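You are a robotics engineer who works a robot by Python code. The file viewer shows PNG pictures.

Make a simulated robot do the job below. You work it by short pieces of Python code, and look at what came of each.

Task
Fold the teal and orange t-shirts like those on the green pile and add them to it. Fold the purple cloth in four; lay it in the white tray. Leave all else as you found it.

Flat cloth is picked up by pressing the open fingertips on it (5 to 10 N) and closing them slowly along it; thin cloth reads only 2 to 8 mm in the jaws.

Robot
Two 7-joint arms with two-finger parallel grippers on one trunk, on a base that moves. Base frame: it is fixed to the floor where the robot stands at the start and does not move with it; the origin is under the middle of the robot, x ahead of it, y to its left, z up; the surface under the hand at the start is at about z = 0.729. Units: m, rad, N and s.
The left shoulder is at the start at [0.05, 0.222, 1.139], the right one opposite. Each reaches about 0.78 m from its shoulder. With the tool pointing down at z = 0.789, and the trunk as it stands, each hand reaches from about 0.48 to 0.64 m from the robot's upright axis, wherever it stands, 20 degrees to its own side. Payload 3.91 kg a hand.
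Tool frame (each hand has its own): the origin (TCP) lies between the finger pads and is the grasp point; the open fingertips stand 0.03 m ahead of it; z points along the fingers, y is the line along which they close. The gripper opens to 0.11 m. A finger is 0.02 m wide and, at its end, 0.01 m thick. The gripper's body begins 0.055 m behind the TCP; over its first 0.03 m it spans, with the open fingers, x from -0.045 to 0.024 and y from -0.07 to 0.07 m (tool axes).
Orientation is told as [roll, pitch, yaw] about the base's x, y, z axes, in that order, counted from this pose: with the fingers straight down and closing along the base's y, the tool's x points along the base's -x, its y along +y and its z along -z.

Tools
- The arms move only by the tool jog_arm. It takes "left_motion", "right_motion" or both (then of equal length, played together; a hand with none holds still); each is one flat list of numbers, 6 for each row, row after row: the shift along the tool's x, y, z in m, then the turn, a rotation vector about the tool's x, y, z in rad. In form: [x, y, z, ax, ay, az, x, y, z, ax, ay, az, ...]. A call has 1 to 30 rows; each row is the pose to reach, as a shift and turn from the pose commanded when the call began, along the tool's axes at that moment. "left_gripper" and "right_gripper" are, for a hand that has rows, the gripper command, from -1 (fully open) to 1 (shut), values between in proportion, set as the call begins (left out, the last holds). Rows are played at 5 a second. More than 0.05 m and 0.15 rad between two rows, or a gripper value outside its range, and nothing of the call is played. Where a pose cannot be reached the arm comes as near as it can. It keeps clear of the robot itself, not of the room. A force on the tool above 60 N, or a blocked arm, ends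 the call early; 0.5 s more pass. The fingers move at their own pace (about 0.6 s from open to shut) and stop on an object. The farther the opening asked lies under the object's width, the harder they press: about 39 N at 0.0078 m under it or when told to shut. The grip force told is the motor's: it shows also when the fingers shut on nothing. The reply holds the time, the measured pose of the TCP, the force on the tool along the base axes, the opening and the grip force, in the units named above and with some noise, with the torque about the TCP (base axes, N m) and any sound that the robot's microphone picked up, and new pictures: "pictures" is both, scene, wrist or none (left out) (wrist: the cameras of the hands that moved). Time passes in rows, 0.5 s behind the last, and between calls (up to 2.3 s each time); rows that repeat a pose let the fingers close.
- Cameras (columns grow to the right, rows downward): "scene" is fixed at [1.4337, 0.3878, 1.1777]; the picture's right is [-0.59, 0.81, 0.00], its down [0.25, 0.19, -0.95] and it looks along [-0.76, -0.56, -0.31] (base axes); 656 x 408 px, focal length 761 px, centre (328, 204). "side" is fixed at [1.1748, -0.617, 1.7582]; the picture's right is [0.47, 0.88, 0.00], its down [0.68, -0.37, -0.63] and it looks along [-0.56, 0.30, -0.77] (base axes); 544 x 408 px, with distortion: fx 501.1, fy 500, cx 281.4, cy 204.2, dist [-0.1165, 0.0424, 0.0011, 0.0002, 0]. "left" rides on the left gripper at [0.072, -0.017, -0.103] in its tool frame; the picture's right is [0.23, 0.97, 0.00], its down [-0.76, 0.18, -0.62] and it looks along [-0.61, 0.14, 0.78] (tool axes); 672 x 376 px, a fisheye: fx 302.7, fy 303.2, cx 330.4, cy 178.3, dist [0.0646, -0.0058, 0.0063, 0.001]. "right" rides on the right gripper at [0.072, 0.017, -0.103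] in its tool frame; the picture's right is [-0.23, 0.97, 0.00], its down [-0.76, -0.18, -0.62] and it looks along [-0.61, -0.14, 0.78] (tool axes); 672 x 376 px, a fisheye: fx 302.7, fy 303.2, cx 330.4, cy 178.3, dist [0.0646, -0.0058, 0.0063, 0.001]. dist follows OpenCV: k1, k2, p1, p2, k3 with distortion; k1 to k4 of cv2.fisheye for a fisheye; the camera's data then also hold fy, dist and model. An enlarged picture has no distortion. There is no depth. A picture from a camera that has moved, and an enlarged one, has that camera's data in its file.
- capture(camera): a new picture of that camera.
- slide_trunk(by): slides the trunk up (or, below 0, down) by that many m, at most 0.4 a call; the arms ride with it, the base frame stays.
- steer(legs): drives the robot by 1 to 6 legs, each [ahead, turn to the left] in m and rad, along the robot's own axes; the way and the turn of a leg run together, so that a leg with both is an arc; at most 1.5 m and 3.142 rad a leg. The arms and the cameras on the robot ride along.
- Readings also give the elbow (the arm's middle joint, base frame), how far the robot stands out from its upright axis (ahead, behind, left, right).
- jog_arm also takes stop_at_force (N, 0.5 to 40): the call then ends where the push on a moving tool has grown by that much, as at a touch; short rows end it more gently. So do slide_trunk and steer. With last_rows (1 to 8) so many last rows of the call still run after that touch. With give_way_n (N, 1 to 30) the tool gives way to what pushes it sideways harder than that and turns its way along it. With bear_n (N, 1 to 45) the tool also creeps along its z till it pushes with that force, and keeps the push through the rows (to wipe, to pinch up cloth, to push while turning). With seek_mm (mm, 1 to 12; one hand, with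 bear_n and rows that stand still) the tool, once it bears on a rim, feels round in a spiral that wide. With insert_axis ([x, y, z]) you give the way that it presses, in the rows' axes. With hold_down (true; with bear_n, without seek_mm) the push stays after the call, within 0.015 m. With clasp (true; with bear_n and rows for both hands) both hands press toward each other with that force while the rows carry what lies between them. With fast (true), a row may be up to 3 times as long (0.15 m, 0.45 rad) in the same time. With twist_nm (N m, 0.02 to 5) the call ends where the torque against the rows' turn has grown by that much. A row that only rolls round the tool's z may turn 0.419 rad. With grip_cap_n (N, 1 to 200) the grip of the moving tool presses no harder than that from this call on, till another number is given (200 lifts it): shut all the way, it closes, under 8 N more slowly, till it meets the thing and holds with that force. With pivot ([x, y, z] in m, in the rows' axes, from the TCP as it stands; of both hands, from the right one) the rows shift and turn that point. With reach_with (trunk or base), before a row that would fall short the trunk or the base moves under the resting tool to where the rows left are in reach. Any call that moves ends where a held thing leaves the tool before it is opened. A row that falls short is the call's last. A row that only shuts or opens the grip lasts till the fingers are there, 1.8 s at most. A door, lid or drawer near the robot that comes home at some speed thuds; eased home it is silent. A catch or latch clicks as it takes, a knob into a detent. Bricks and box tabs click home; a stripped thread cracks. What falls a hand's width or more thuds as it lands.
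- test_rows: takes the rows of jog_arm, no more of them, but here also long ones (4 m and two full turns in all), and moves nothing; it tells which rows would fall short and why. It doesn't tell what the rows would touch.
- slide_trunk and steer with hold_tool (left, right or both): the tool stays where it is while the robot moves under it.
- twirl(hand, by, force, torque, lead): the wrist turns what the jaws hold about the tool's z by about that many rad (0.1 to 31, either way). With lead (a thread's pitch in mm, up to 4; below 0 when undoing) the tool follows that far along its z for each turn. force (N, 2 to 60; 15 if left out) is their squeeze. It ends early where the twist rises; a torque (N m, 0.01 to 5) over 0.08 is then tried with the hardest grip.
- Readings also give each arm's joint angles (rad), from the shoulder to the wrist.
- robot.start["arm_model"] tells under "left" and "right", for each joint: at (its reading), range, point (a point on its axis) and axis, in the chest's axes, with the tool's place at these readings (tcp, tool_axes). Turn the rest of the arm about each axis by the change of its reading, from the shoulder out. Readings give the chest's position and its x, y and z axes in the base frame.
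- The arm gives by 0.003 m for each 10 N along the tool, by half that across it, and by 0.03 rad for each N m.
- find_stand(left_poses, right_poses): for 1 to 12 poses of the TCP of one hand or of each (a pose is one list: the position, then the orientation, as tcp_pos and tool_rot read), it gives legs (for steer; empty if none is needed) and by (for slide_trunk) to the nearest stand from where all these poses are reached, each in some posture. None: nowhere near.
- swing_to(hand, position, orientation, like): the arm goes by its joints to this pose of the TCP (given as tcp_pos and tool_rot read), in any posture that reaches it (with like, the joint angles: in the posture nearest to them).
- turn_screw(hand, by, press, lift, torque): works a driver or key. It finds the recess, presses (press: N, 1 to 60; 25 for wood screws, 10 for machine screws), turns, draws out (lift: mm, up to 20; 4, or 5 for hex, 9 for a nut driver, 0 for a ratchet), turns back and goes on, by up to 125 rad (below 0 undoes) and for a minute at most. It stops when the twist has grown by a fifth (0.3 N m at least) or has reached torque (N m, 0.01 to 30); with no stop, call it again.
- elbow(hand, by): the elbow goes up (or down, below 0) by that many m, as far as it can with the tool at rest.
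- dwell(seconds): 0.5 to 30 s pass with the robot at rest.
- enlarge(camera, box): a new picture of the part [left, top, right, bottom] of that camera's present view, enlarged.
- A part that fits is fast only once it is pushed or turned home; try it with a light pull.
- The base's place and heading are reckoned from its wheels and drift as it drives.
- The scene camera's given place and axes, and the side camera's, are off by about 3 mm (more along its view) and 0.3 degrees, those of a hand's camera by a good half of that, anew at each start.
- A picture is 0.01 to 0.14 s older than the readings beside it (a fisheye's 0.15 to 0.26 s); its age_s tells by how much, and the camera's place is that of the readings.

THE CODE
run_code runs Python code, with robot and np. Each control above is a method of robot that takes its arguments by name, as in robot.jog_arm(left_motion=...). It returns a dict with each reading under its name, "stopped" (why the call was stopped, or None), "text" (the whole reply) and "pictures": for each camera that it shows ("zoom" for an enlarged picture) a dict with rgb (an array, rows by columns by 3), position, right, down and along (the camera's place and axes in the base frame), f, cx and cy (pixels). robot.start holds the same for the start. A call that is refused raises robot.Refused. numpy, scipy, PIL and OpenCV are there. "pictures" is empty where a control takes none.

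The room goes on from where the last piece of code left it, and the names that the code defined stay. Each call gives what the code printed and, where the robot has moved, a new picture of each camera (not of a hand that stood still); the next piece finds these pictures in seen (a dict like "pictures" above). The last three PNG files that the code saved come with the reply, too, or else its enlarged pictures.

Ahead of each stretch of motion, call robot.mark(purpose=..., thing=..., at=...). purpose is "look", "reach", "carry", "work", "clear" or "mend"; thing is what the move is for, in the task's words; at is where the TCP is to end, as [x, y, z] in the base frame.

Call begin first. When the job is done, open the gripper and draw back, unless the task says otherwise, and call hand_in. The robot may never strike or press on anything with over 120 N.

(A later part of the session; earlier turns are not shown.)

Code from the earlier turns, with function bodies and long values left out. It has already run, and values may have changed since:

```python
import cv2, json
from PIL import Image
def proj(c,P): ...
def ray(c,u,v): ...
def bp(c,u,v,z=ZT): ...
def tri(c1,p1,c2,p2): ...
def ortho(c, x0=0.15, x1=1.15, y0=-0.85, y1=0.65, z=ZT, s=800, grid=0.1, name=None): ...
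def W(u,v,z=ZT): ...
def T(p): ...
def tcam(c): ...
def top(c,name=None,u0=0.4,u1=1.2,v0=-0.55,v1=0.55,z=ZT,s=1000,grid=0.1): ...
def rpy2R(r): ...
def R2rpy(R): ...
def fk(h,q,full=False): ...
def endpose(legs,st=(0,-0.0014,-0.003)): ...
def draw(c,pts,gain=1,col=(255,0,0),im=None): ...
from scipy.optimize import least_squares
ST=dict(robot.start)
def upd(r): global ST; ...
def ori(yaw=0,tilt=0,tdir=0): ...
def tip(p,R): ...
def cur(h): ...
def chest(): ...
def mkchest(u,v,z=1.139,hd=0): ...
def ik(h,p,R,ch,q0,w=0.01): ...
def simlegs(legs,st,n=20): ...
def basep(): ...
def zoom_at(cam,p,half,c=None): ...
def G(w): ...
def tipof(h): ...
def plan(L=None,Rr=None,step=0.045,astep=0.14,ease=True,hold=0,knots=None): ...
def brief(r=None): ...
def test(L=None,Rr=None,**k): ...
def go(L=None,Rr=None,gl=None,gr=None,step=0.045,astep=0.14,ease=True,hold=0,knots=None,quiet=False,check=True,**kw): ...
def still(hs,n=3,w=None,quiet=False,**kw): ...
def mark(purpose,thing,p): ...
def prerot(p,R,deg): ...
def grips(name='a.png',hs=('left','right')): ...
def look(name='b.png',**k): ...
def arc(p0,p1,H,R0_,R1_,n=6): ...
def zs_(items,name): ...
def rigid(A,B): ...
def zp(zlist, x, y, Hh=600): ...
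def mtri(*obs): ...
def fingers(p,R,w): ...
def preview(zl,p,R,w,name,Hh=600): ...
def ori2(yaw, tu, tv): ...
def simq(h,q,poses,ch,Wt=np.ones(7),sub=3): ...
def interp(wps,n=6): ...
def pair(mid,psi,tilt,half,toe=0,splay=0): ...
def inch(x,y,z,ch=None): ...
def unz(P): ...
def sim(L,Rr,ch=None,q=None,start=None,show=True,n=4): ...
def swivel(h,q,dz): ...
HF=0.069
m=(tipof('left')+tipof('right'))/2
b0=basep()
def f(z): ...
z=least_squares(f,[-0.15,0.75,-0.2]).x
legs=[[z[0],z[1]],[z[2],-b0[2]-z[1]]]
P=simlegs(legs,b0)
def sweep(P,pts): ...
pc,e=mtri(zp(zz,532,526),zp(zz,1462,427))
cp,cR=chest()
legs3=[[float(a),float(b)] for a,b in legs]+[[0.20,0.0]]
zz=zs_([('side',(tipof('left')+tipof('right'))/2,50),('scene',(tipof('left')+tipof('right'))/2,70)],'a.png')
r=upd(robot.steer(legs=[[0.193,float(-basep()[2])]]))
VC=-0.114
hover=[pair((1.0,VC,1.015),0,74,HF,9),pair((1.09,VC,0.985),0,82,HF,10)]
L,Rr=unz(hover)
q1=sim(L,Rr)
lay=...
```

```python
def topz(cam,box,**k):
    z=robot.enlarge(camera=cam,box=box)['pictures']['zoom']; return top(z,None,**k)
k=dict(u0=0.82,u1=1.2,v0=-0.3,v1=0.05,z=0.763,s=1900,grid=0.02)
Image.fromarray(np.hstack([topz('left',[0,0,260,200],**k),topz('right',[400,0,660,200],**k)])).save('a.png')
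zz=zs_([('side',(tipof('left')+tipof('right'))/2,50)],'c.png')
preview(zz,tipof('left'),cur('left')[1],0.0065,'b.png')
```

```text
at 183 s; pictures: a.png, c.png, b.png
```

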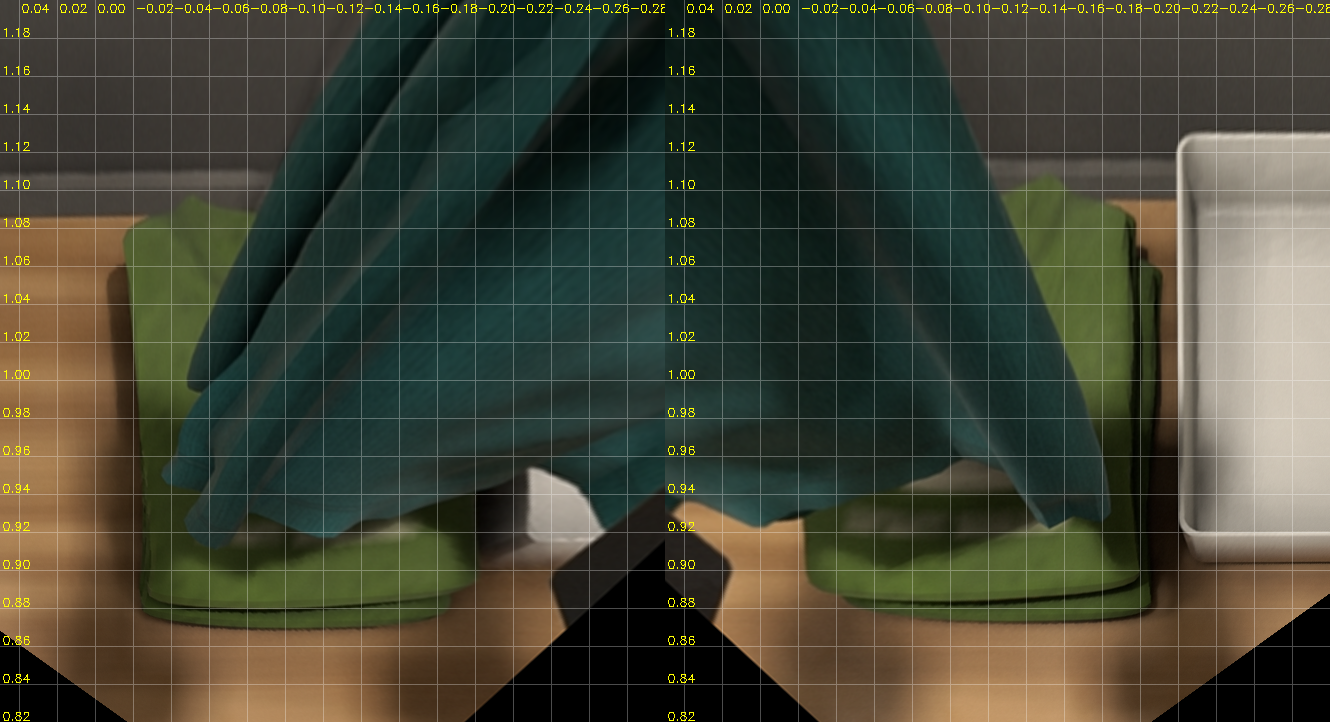

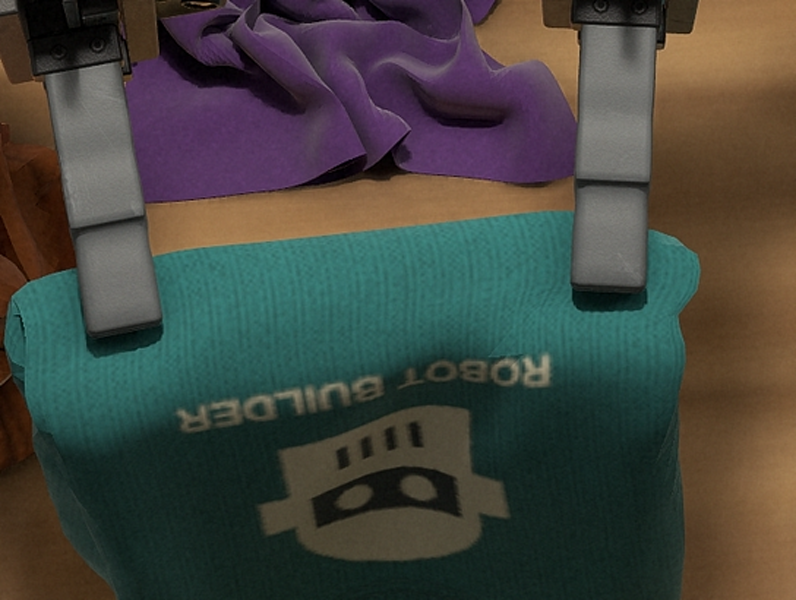

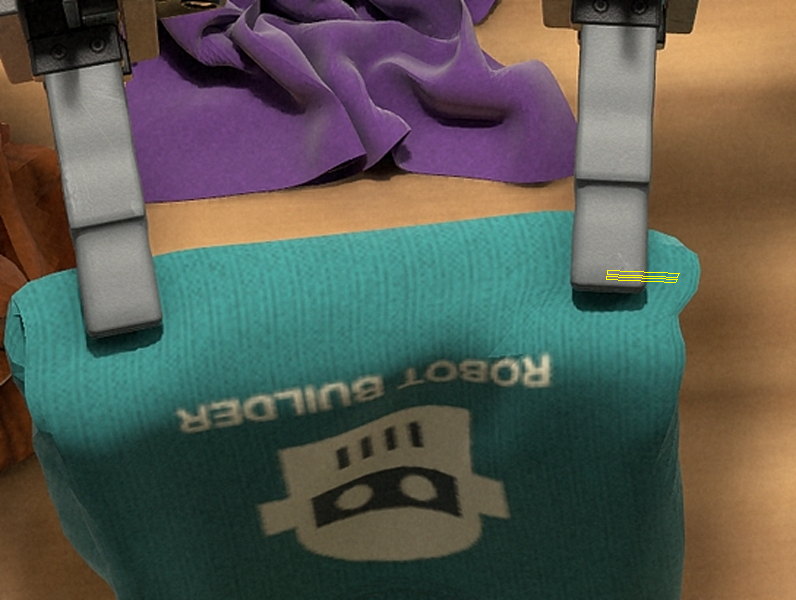

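```python
VC=-0.11
mark('carry','teal t-shirt',(0.904,VC,0.787))
path=[pair((1.0,VC,1.012),0,74,HF,9),pair((1.08,VC,0.99),0,82,HF,10)]
go(*unz(path),step=0.035,quiet=True)
path=[pair((1.085,VC,0.968),0,82,HF,10),pair((1.03,VC,0.922),0,77,HF,9),pair((0.985,VC,0.878),0,72,HF,9)]
go(*unz(path),step=0.02)
zs_([('left',(1.02,-0.08,0.80),130),('right',(1.02,-0.15,0.80),130)],'a.png');
zs_([('scene',(0.95,-0.1,0.82),70),('side',(0.97,-0.12,0.80),60)],'b.png');
```

```text
left tip [ 0.985 -0.041  0.877] w 0.0065 F [ 0.  -0.3  0.5] elb [0.594 0.212 0.975] q [ 0.96  0.19 -1.26  1.2  -0.25 -0.8  -0.21]
right tip [ 0.985 -0.179  0.878] w 0.0059 F [-1.8  0.2 -1.5] elb [ 0.512 -0.307  0.892] q [ 0.52  0.15 -0.39  1.39 -0.03 -0.61 -1.22]
t 187.1 chest [ 0.299 -0.049  1.139] hd -0.2
  >> ["left joints allow a turn about the tool's z of: [3.84, -2.967]", "right joints allow a turn about the tool's z of: [1.396, -3.84]"]
at 188 s; pictures: scene, right, left, side, a.png, b.png
```

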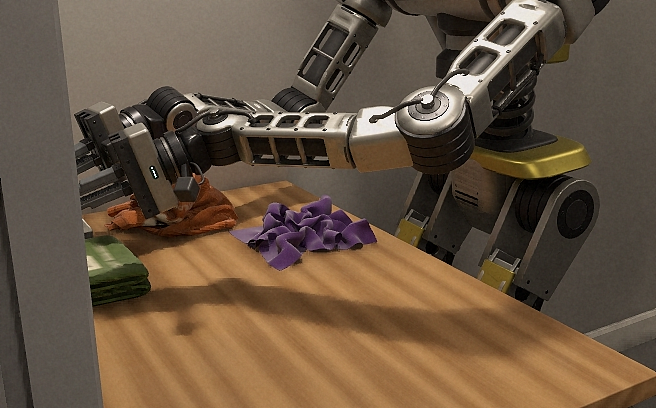

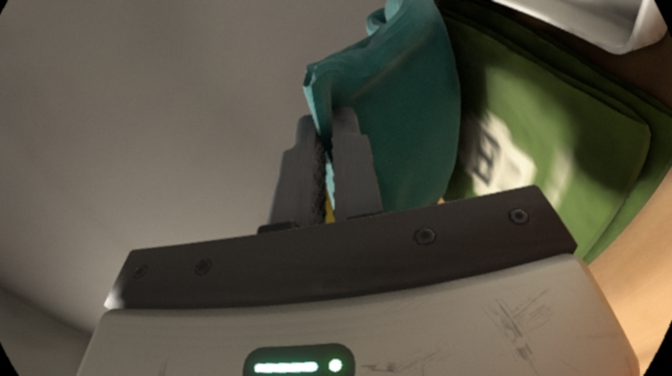

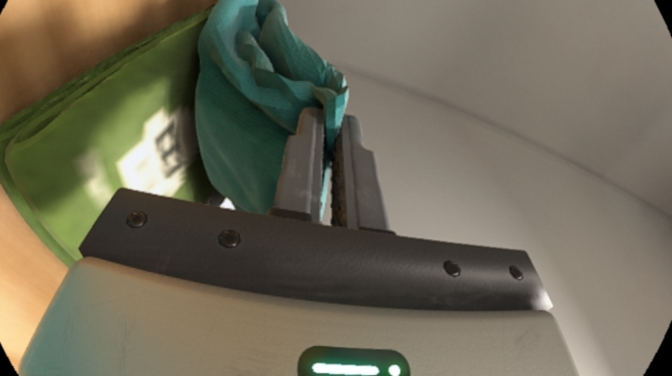

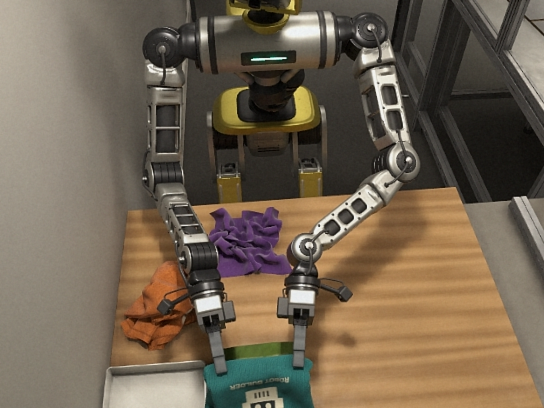

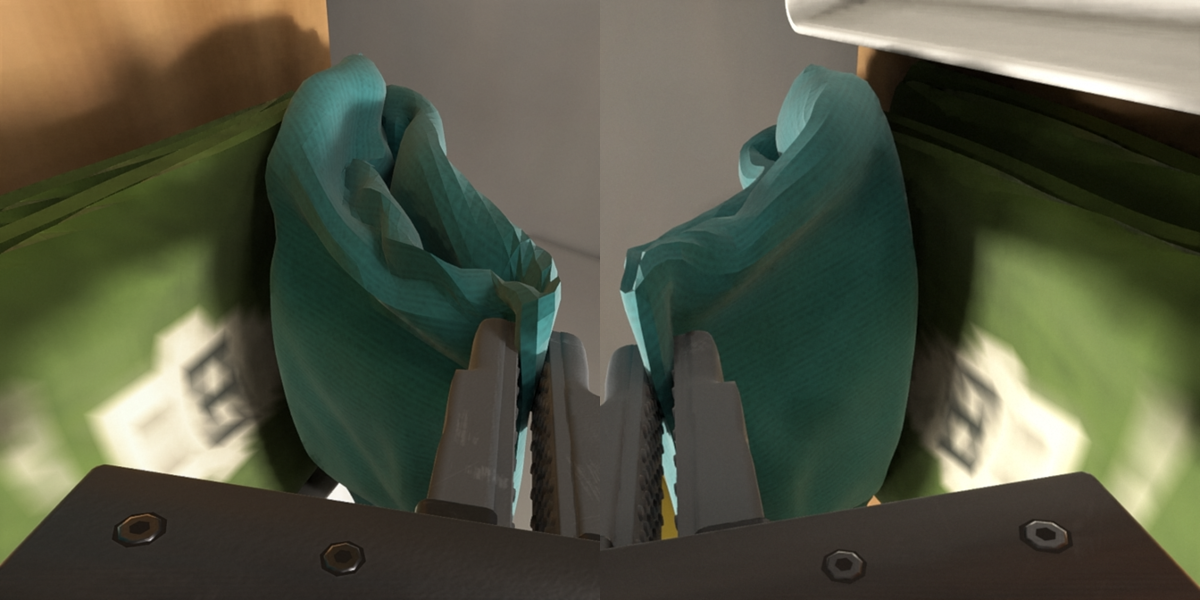

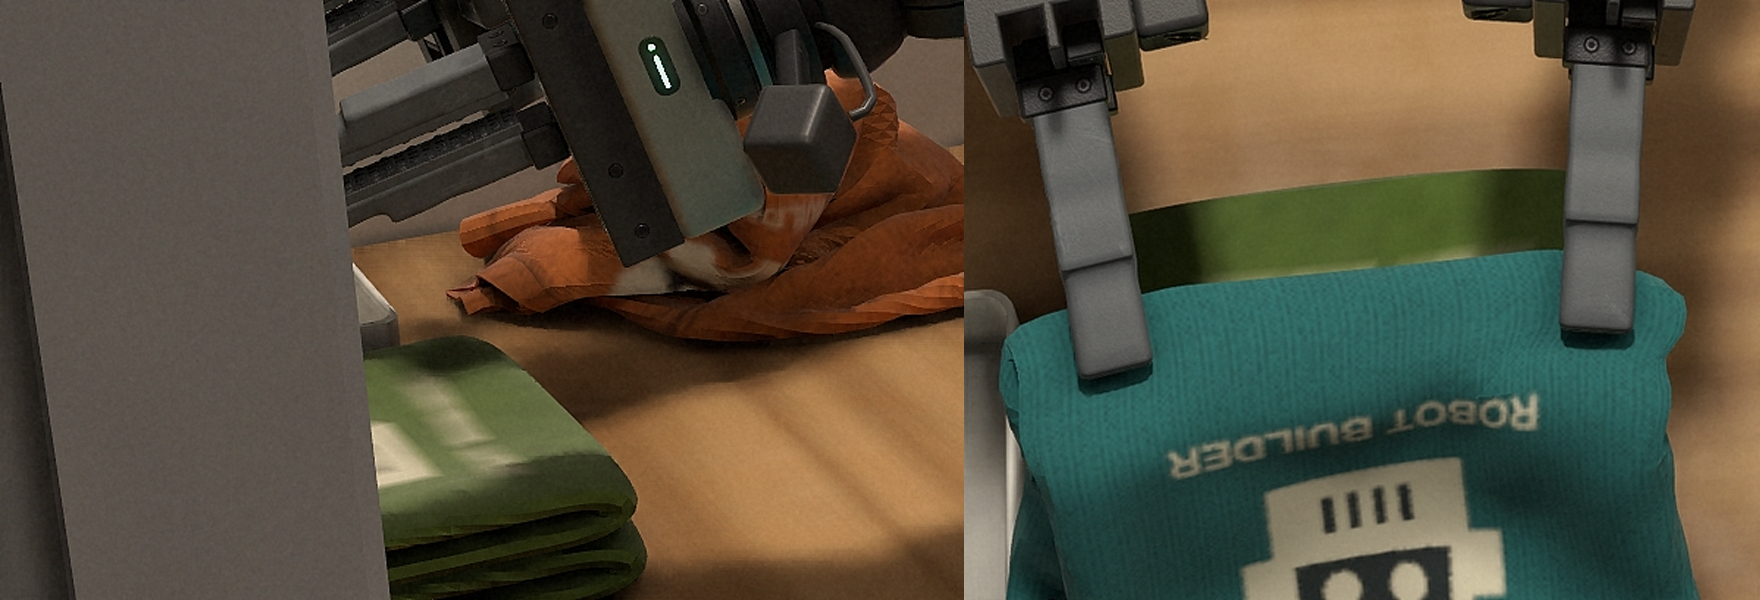

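```python
path=[pair((0.945,VC,0.835),0,68,HF,8),pair((0.918,VC,0.803),0,66,HF,7),pair((0.903,VC,0.789),0,65,HF,7)]
go(*unz(path),step=0.02)
zs_([('left',(1.0,-0.08,0.78),130),('right',(1.0,-0.15,0.78),130)],'a.png');
zs_([('scene',(0.92,-0.08,0.78),55),('side',(0.95,-0.12,0.78),60)],'b.png');
```

```text
left tip [ 0.903 -0.041  0.79 ] w 0.0065 F [2.1 0.2 1. ] elb [0.559 0.227 0.935] q [ 0.78  0.25 -1.33  1.37 -0.31 -0.96 -0.14]
right tip [ 0.903 -0.18   0.789] w 0.0059 F [-1.2 -0.9 -0.6] elb [ 0.434 -0.302  0.855] q [ 0.23  0.13 -0.36  1.55 -0.17 -0.63 -1.16]
t 189.4 chest [ 0.299 -0.049  1.139] hd -0.2
  >> ["left joints allow a turn about the tool's z of: [3.84, -2.269]", "right joints allow a turn about the tool's z of: [0.524, -3.84]"]
at 190 s; pictures: scene, right, left, side, a.png, b.png
```

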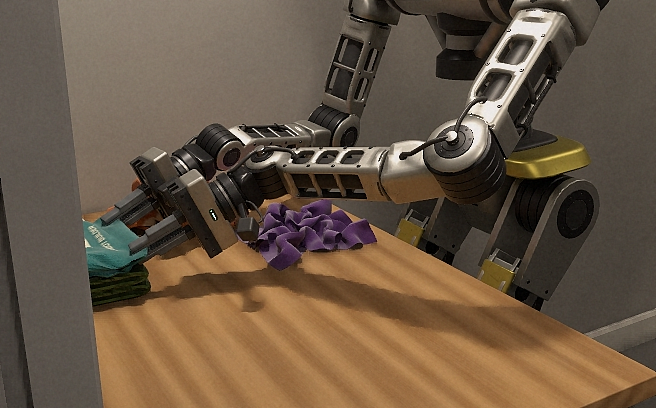

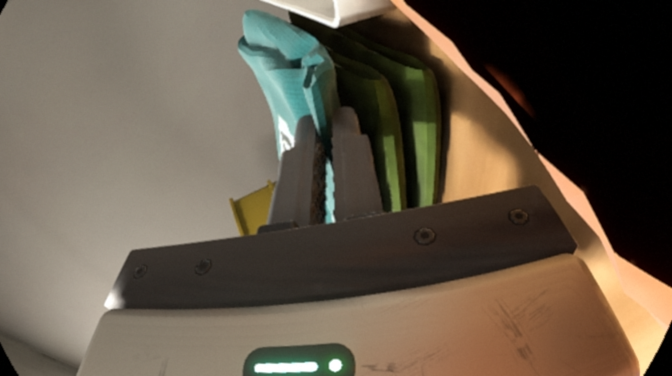

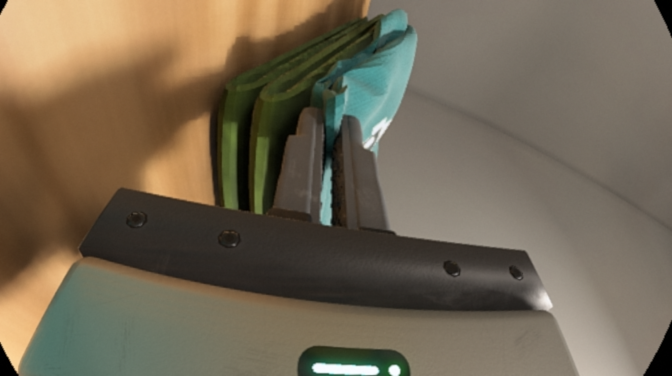

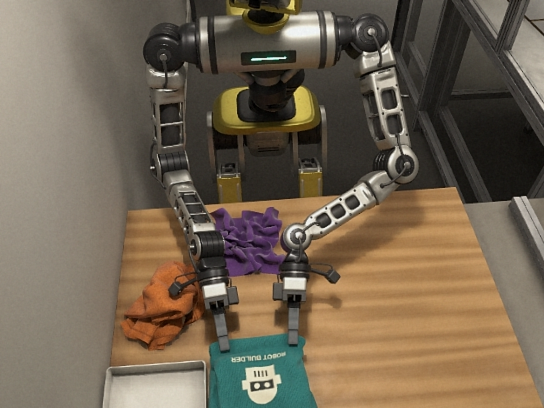

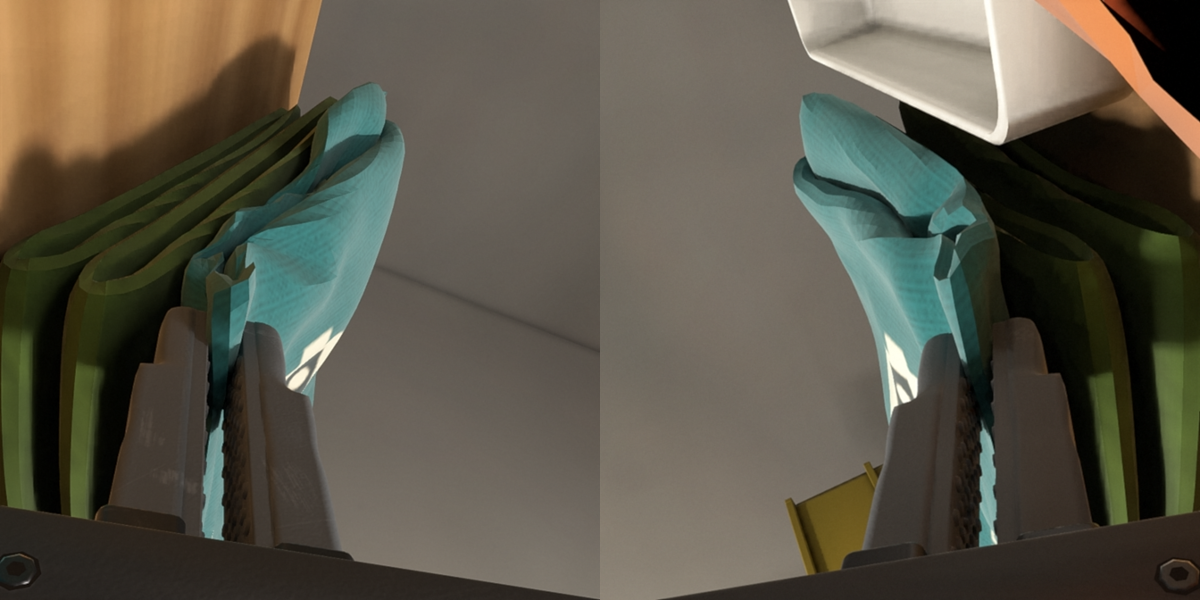

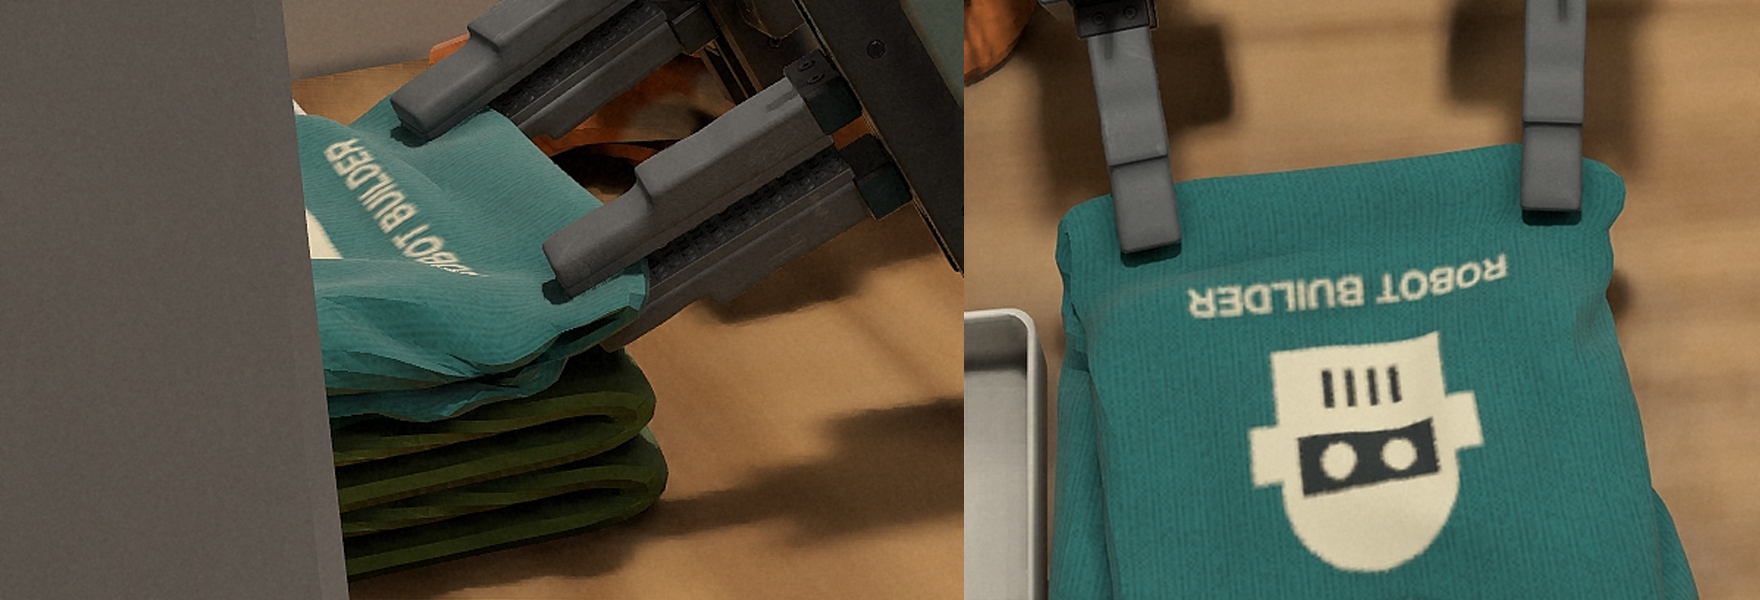

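```python
mark('clear','teal t-shirt',(0.88,VC,0.93))
path=[pair((0.899,VC,0.791),0,65,HF,7),pair((0.872,VC,0.802),0,65,HF,7),pair((0.865,VC,0.85),0,62,HF+0.005,7),pair((0.89,VC+0.01,0.94),0,55,HF+0.015,7)]
L,Rr=unz(path);sim(L,Rr)
go(L,Rr,gl=0.022,gr=0.022,step=0.03,knots=[0,1,2.2,4,7])
k=dict(u0=0.82,u1=1.2,v0=-0.3,v1=0.05,z=0.785,s=1900,grid=0.02)
Image.fromarray(np.hstack([topz('left',[100,0,460,300],**k),topz('right',[220,0,580,300],**k)])).save('a.png')
zs_([('scene',(0.92,-0.08,0.78),55),('side',(0.95,-0.12,0.78),60)],'b.png');
```

```text
left elbow v 0.228..0.262 zmin 0.930 err 0.0000 0.000 end q [ 1.02  0.36 -1.15  1.75  0.25 -1.36 -0.51] elb [0.596 0.262 0.999]
right elbow v -0.318..-0.302 zmin 0.850 err 0.0001 0.000 end q [ 0.5   0.14 -0.34  1.89  0.07 -1.38 -1.29] elb [ 0.507 -0.307  0.889]
left tip [ 0.89  -0.016  0.94 ] w 0.0223 F [ 0.7  0.6 -2.8] elb [0.596 0.262 0.997] q [ 1.02  0.36 -1.14  1.75  0.25 -1.35 -0.51]
right tip [ 0.891 -0.183  0.941] w 0.022 F [-2.1 -2.  -1.8] elb [ 0.507 -0.306  0.889] q [ 0.5   0.14 -0.34  1.88  0.07 -1.38 -1.29]
t 191.6 chest [ 0.298 -0.049  1.139] hd -0.2
  >> ["left joints allow a turn about the tool's z of: [3.665, -2.793]", "right joints allow a turn about the tool's z of: [0.873, -3.491]"]
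at 192 s; pictures: scene, right, left, side, a.png, b.png
```

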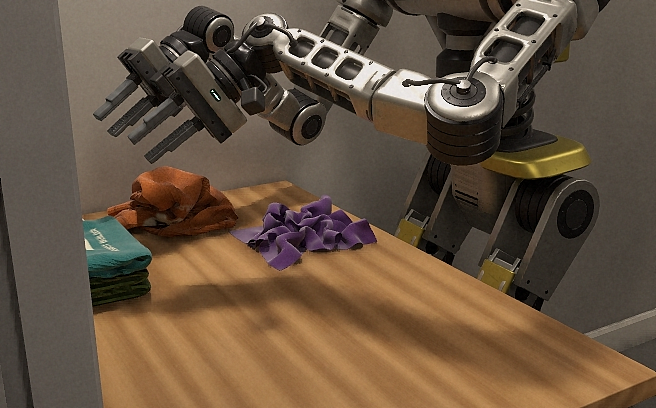

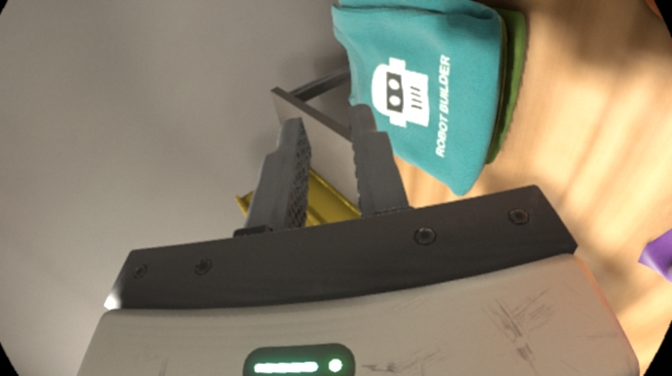

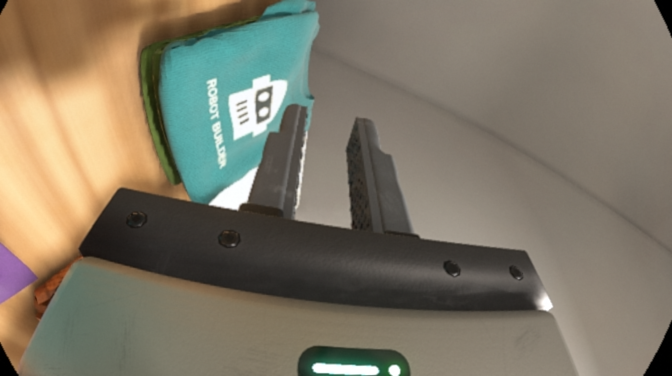

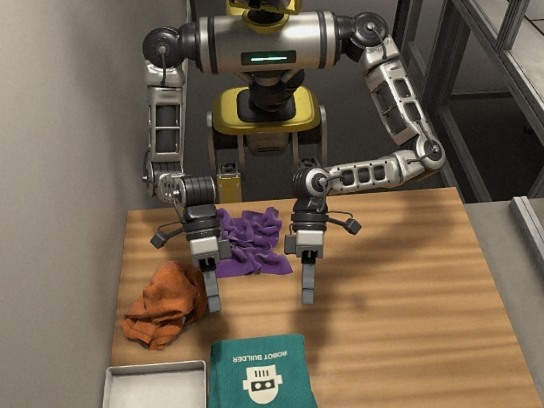

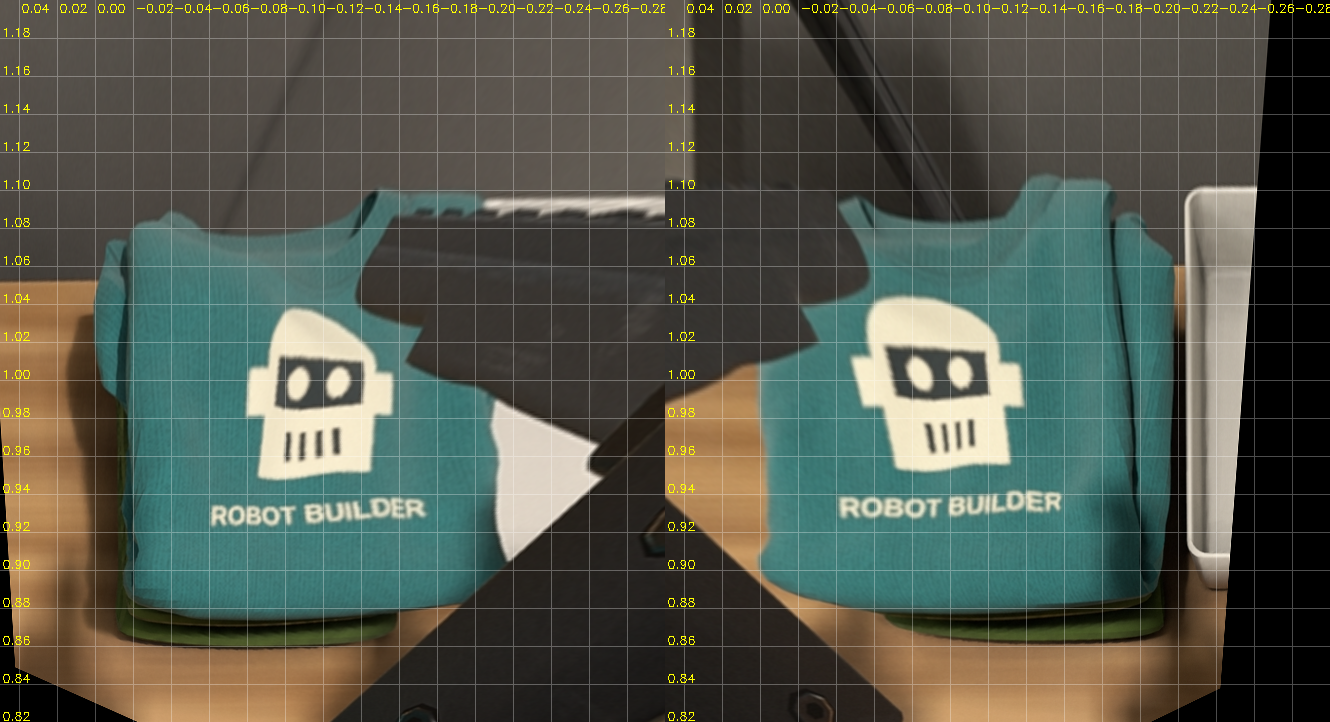

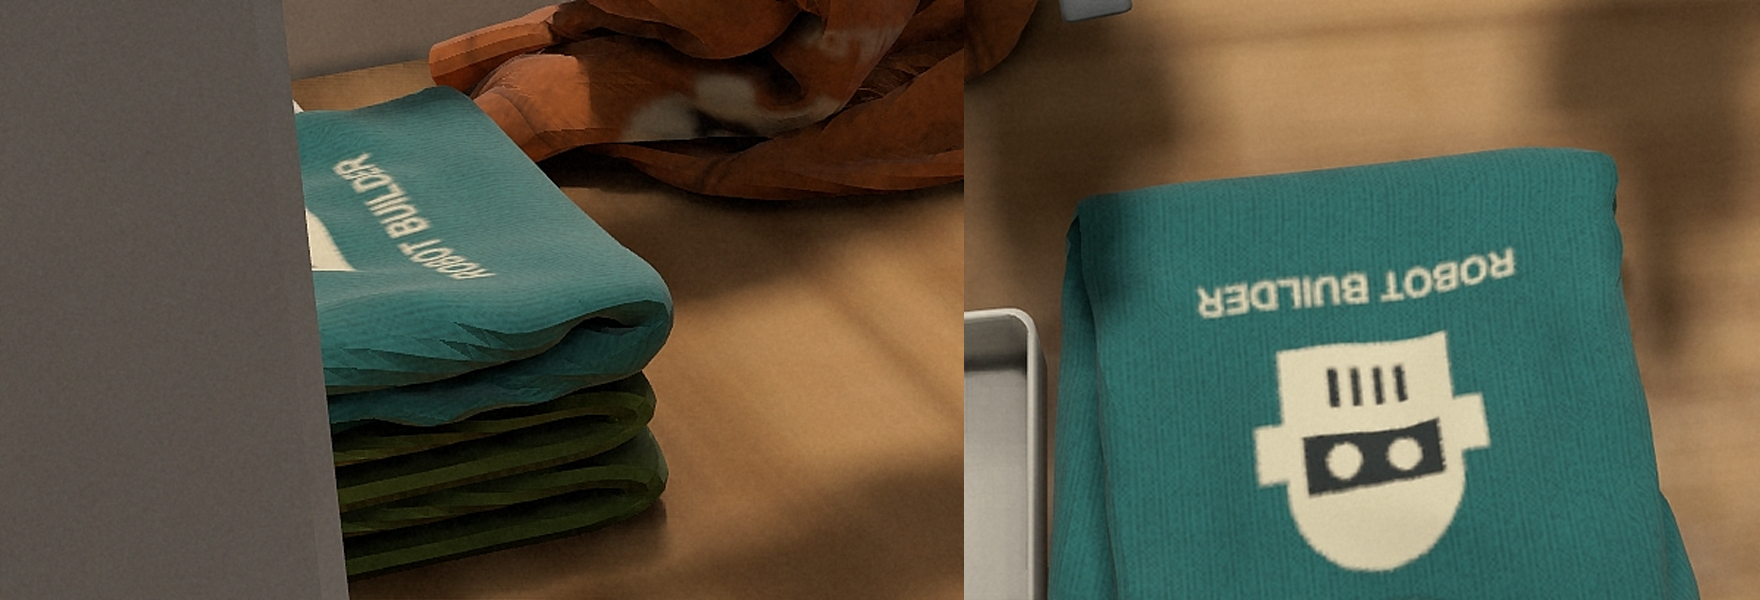

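```python
def big(cam,p,half,name,k=2.2,gain=1.25):
    z=zoom_at(cam,p,half); im=np.clip(z['rgb']*gain,0,255).astype(np.uint8)
    Image.fromarray(cv2.resize(im,None,fx=k,fy=k,interpolation=cv2.INTER_CUBIC)).save(name); z['k']=k; return z
def bz(z,x,y): return z,((x+0.5)/z['k']-0.5,(y+0.5)/z['k']-0.5)
zA=big('side',(0.76,-0.32,0.76),45,'a.png',2.4,1.4)
zB=big('scene',(0.76,-0.32,0.775),45,'b.png',2.2,1.4)
```

```text
at 192 s; pictures: a.png, b.png
```

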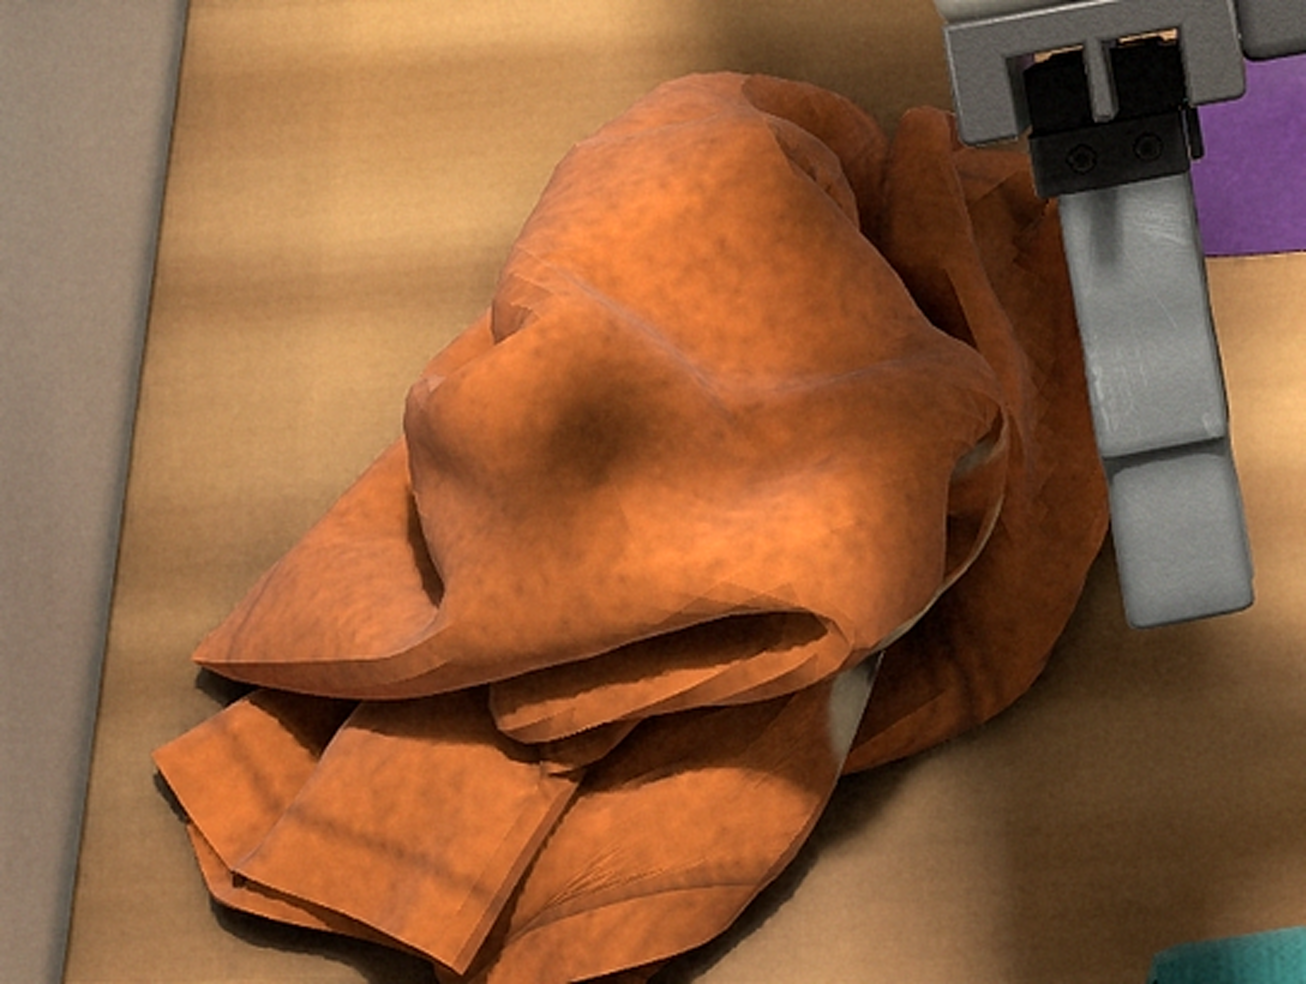

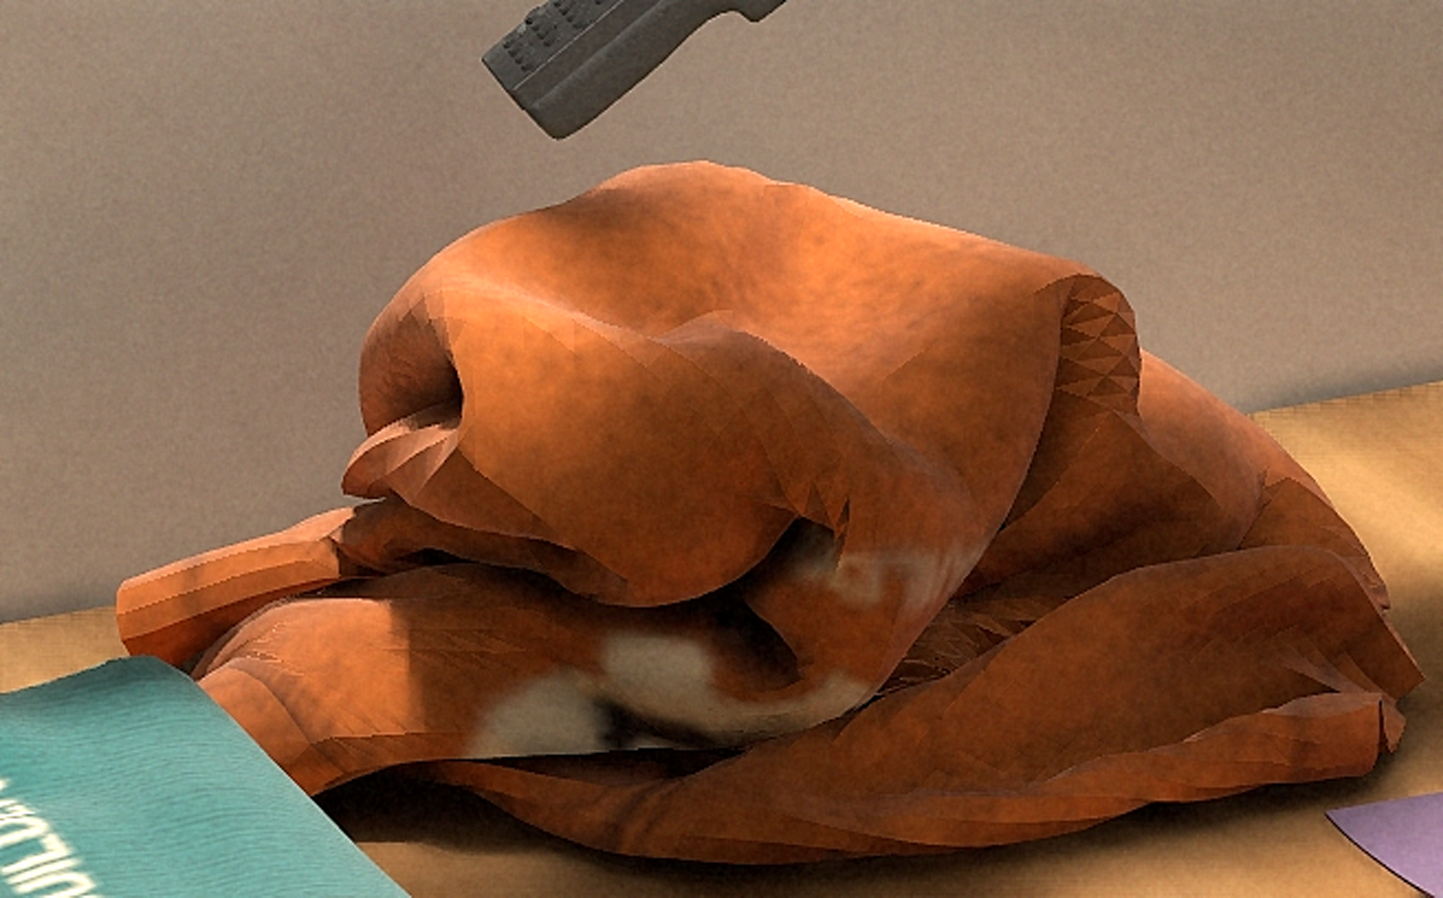

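```python
b0=basep()
def f(z):
    d0,d1,a1=z; e=simlegs([(d0,0),(d1,a1),(d1,-b0[2]-a1)],b0)[-1]; return [10*(e[1]-0.172),10*(e[0]-0.205),0.2*(a1-1.2)]
z=least_squares(f,[-0.35,0.2,1.2]).x
legs=[[z[0],0],[z[1],z[2]],[z[1],-b0[2]-z[2]]];P=simlegs(legs,b0);print(legs,P[-1])
sweep(P,{'Lelb':T(ST['left_elbow']),'Relb':T(ST['right_elbow']),'Ltip':tipof('left'),'Rtip':tipof('right')})
mark('reach','orange t-shirt',(0.80,-0.39,0.75))
r=upd(robot.steer(legs=[[float(a),float(b)] for a,b in legs]));brief(r);print(basep())
zz=zs_([('side',(tipof('left')+tipof('right'))/2,70),('scene',(tipof('left')+tipof('right'))/2,130)],'c.png')
preview(zz,tipof('right'),cur('right')[1],0.022,'c.png')
zA=big('side',(0.79,-0.34,0.76),40,'a.png',2.4,1.4)
zB=big('scene',(0.79,-0.35,0.765),40,'b.png',2.2,1.4)
```

```text
[[np.float64(-0.41192348264025347), 0], [np.float64(0.2058323476129848), np.float64(1.2)], [np.float64(0.2058323476129848), np.float64(-1.1971897402027127)]] [0.205 0.172 0.   ]
Lelb vmax 0.568 at u 0.21; vmin 0.263 at u 0.59 z 1.00
Relb vmax 0.164 at u 0.36; vmin -0.305 at u 0.51 z 0.89
Ltip vmax 0.626 at u 0.23; vmin -0.016 at u 0.89 z 0.94
Rtip vmax 0.566 at u 0.39; vmin -0.183 at u 0.89 z 0.94
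left tip [0.796 0.23  0.939] w 0.0223 F [1.8 1.6 1.6] elb [0.49  0.494 0.998] q [ 1.02  0.36 -1.14  1.75  0.26 -1.36 -0.52]
right tip [0.803 0.062 0.94 ] w 0.022 F [-2.7 -2.9 -1.1] elb [ 0.427 -0.077  0.89 ] q [ 0.51  0.14 -0.34  1.88  0.08 -1.39 -1.29]
t 200.3 chest [0.206 0.171 1.139] hd 2.4
(np.float64(0.20668952005230884), np.float64(0.17263540280181874), np.float64(0.04218974020271282))
at 200 s; pictures: scene, right, left, side, c.png, a.png, b.png
```

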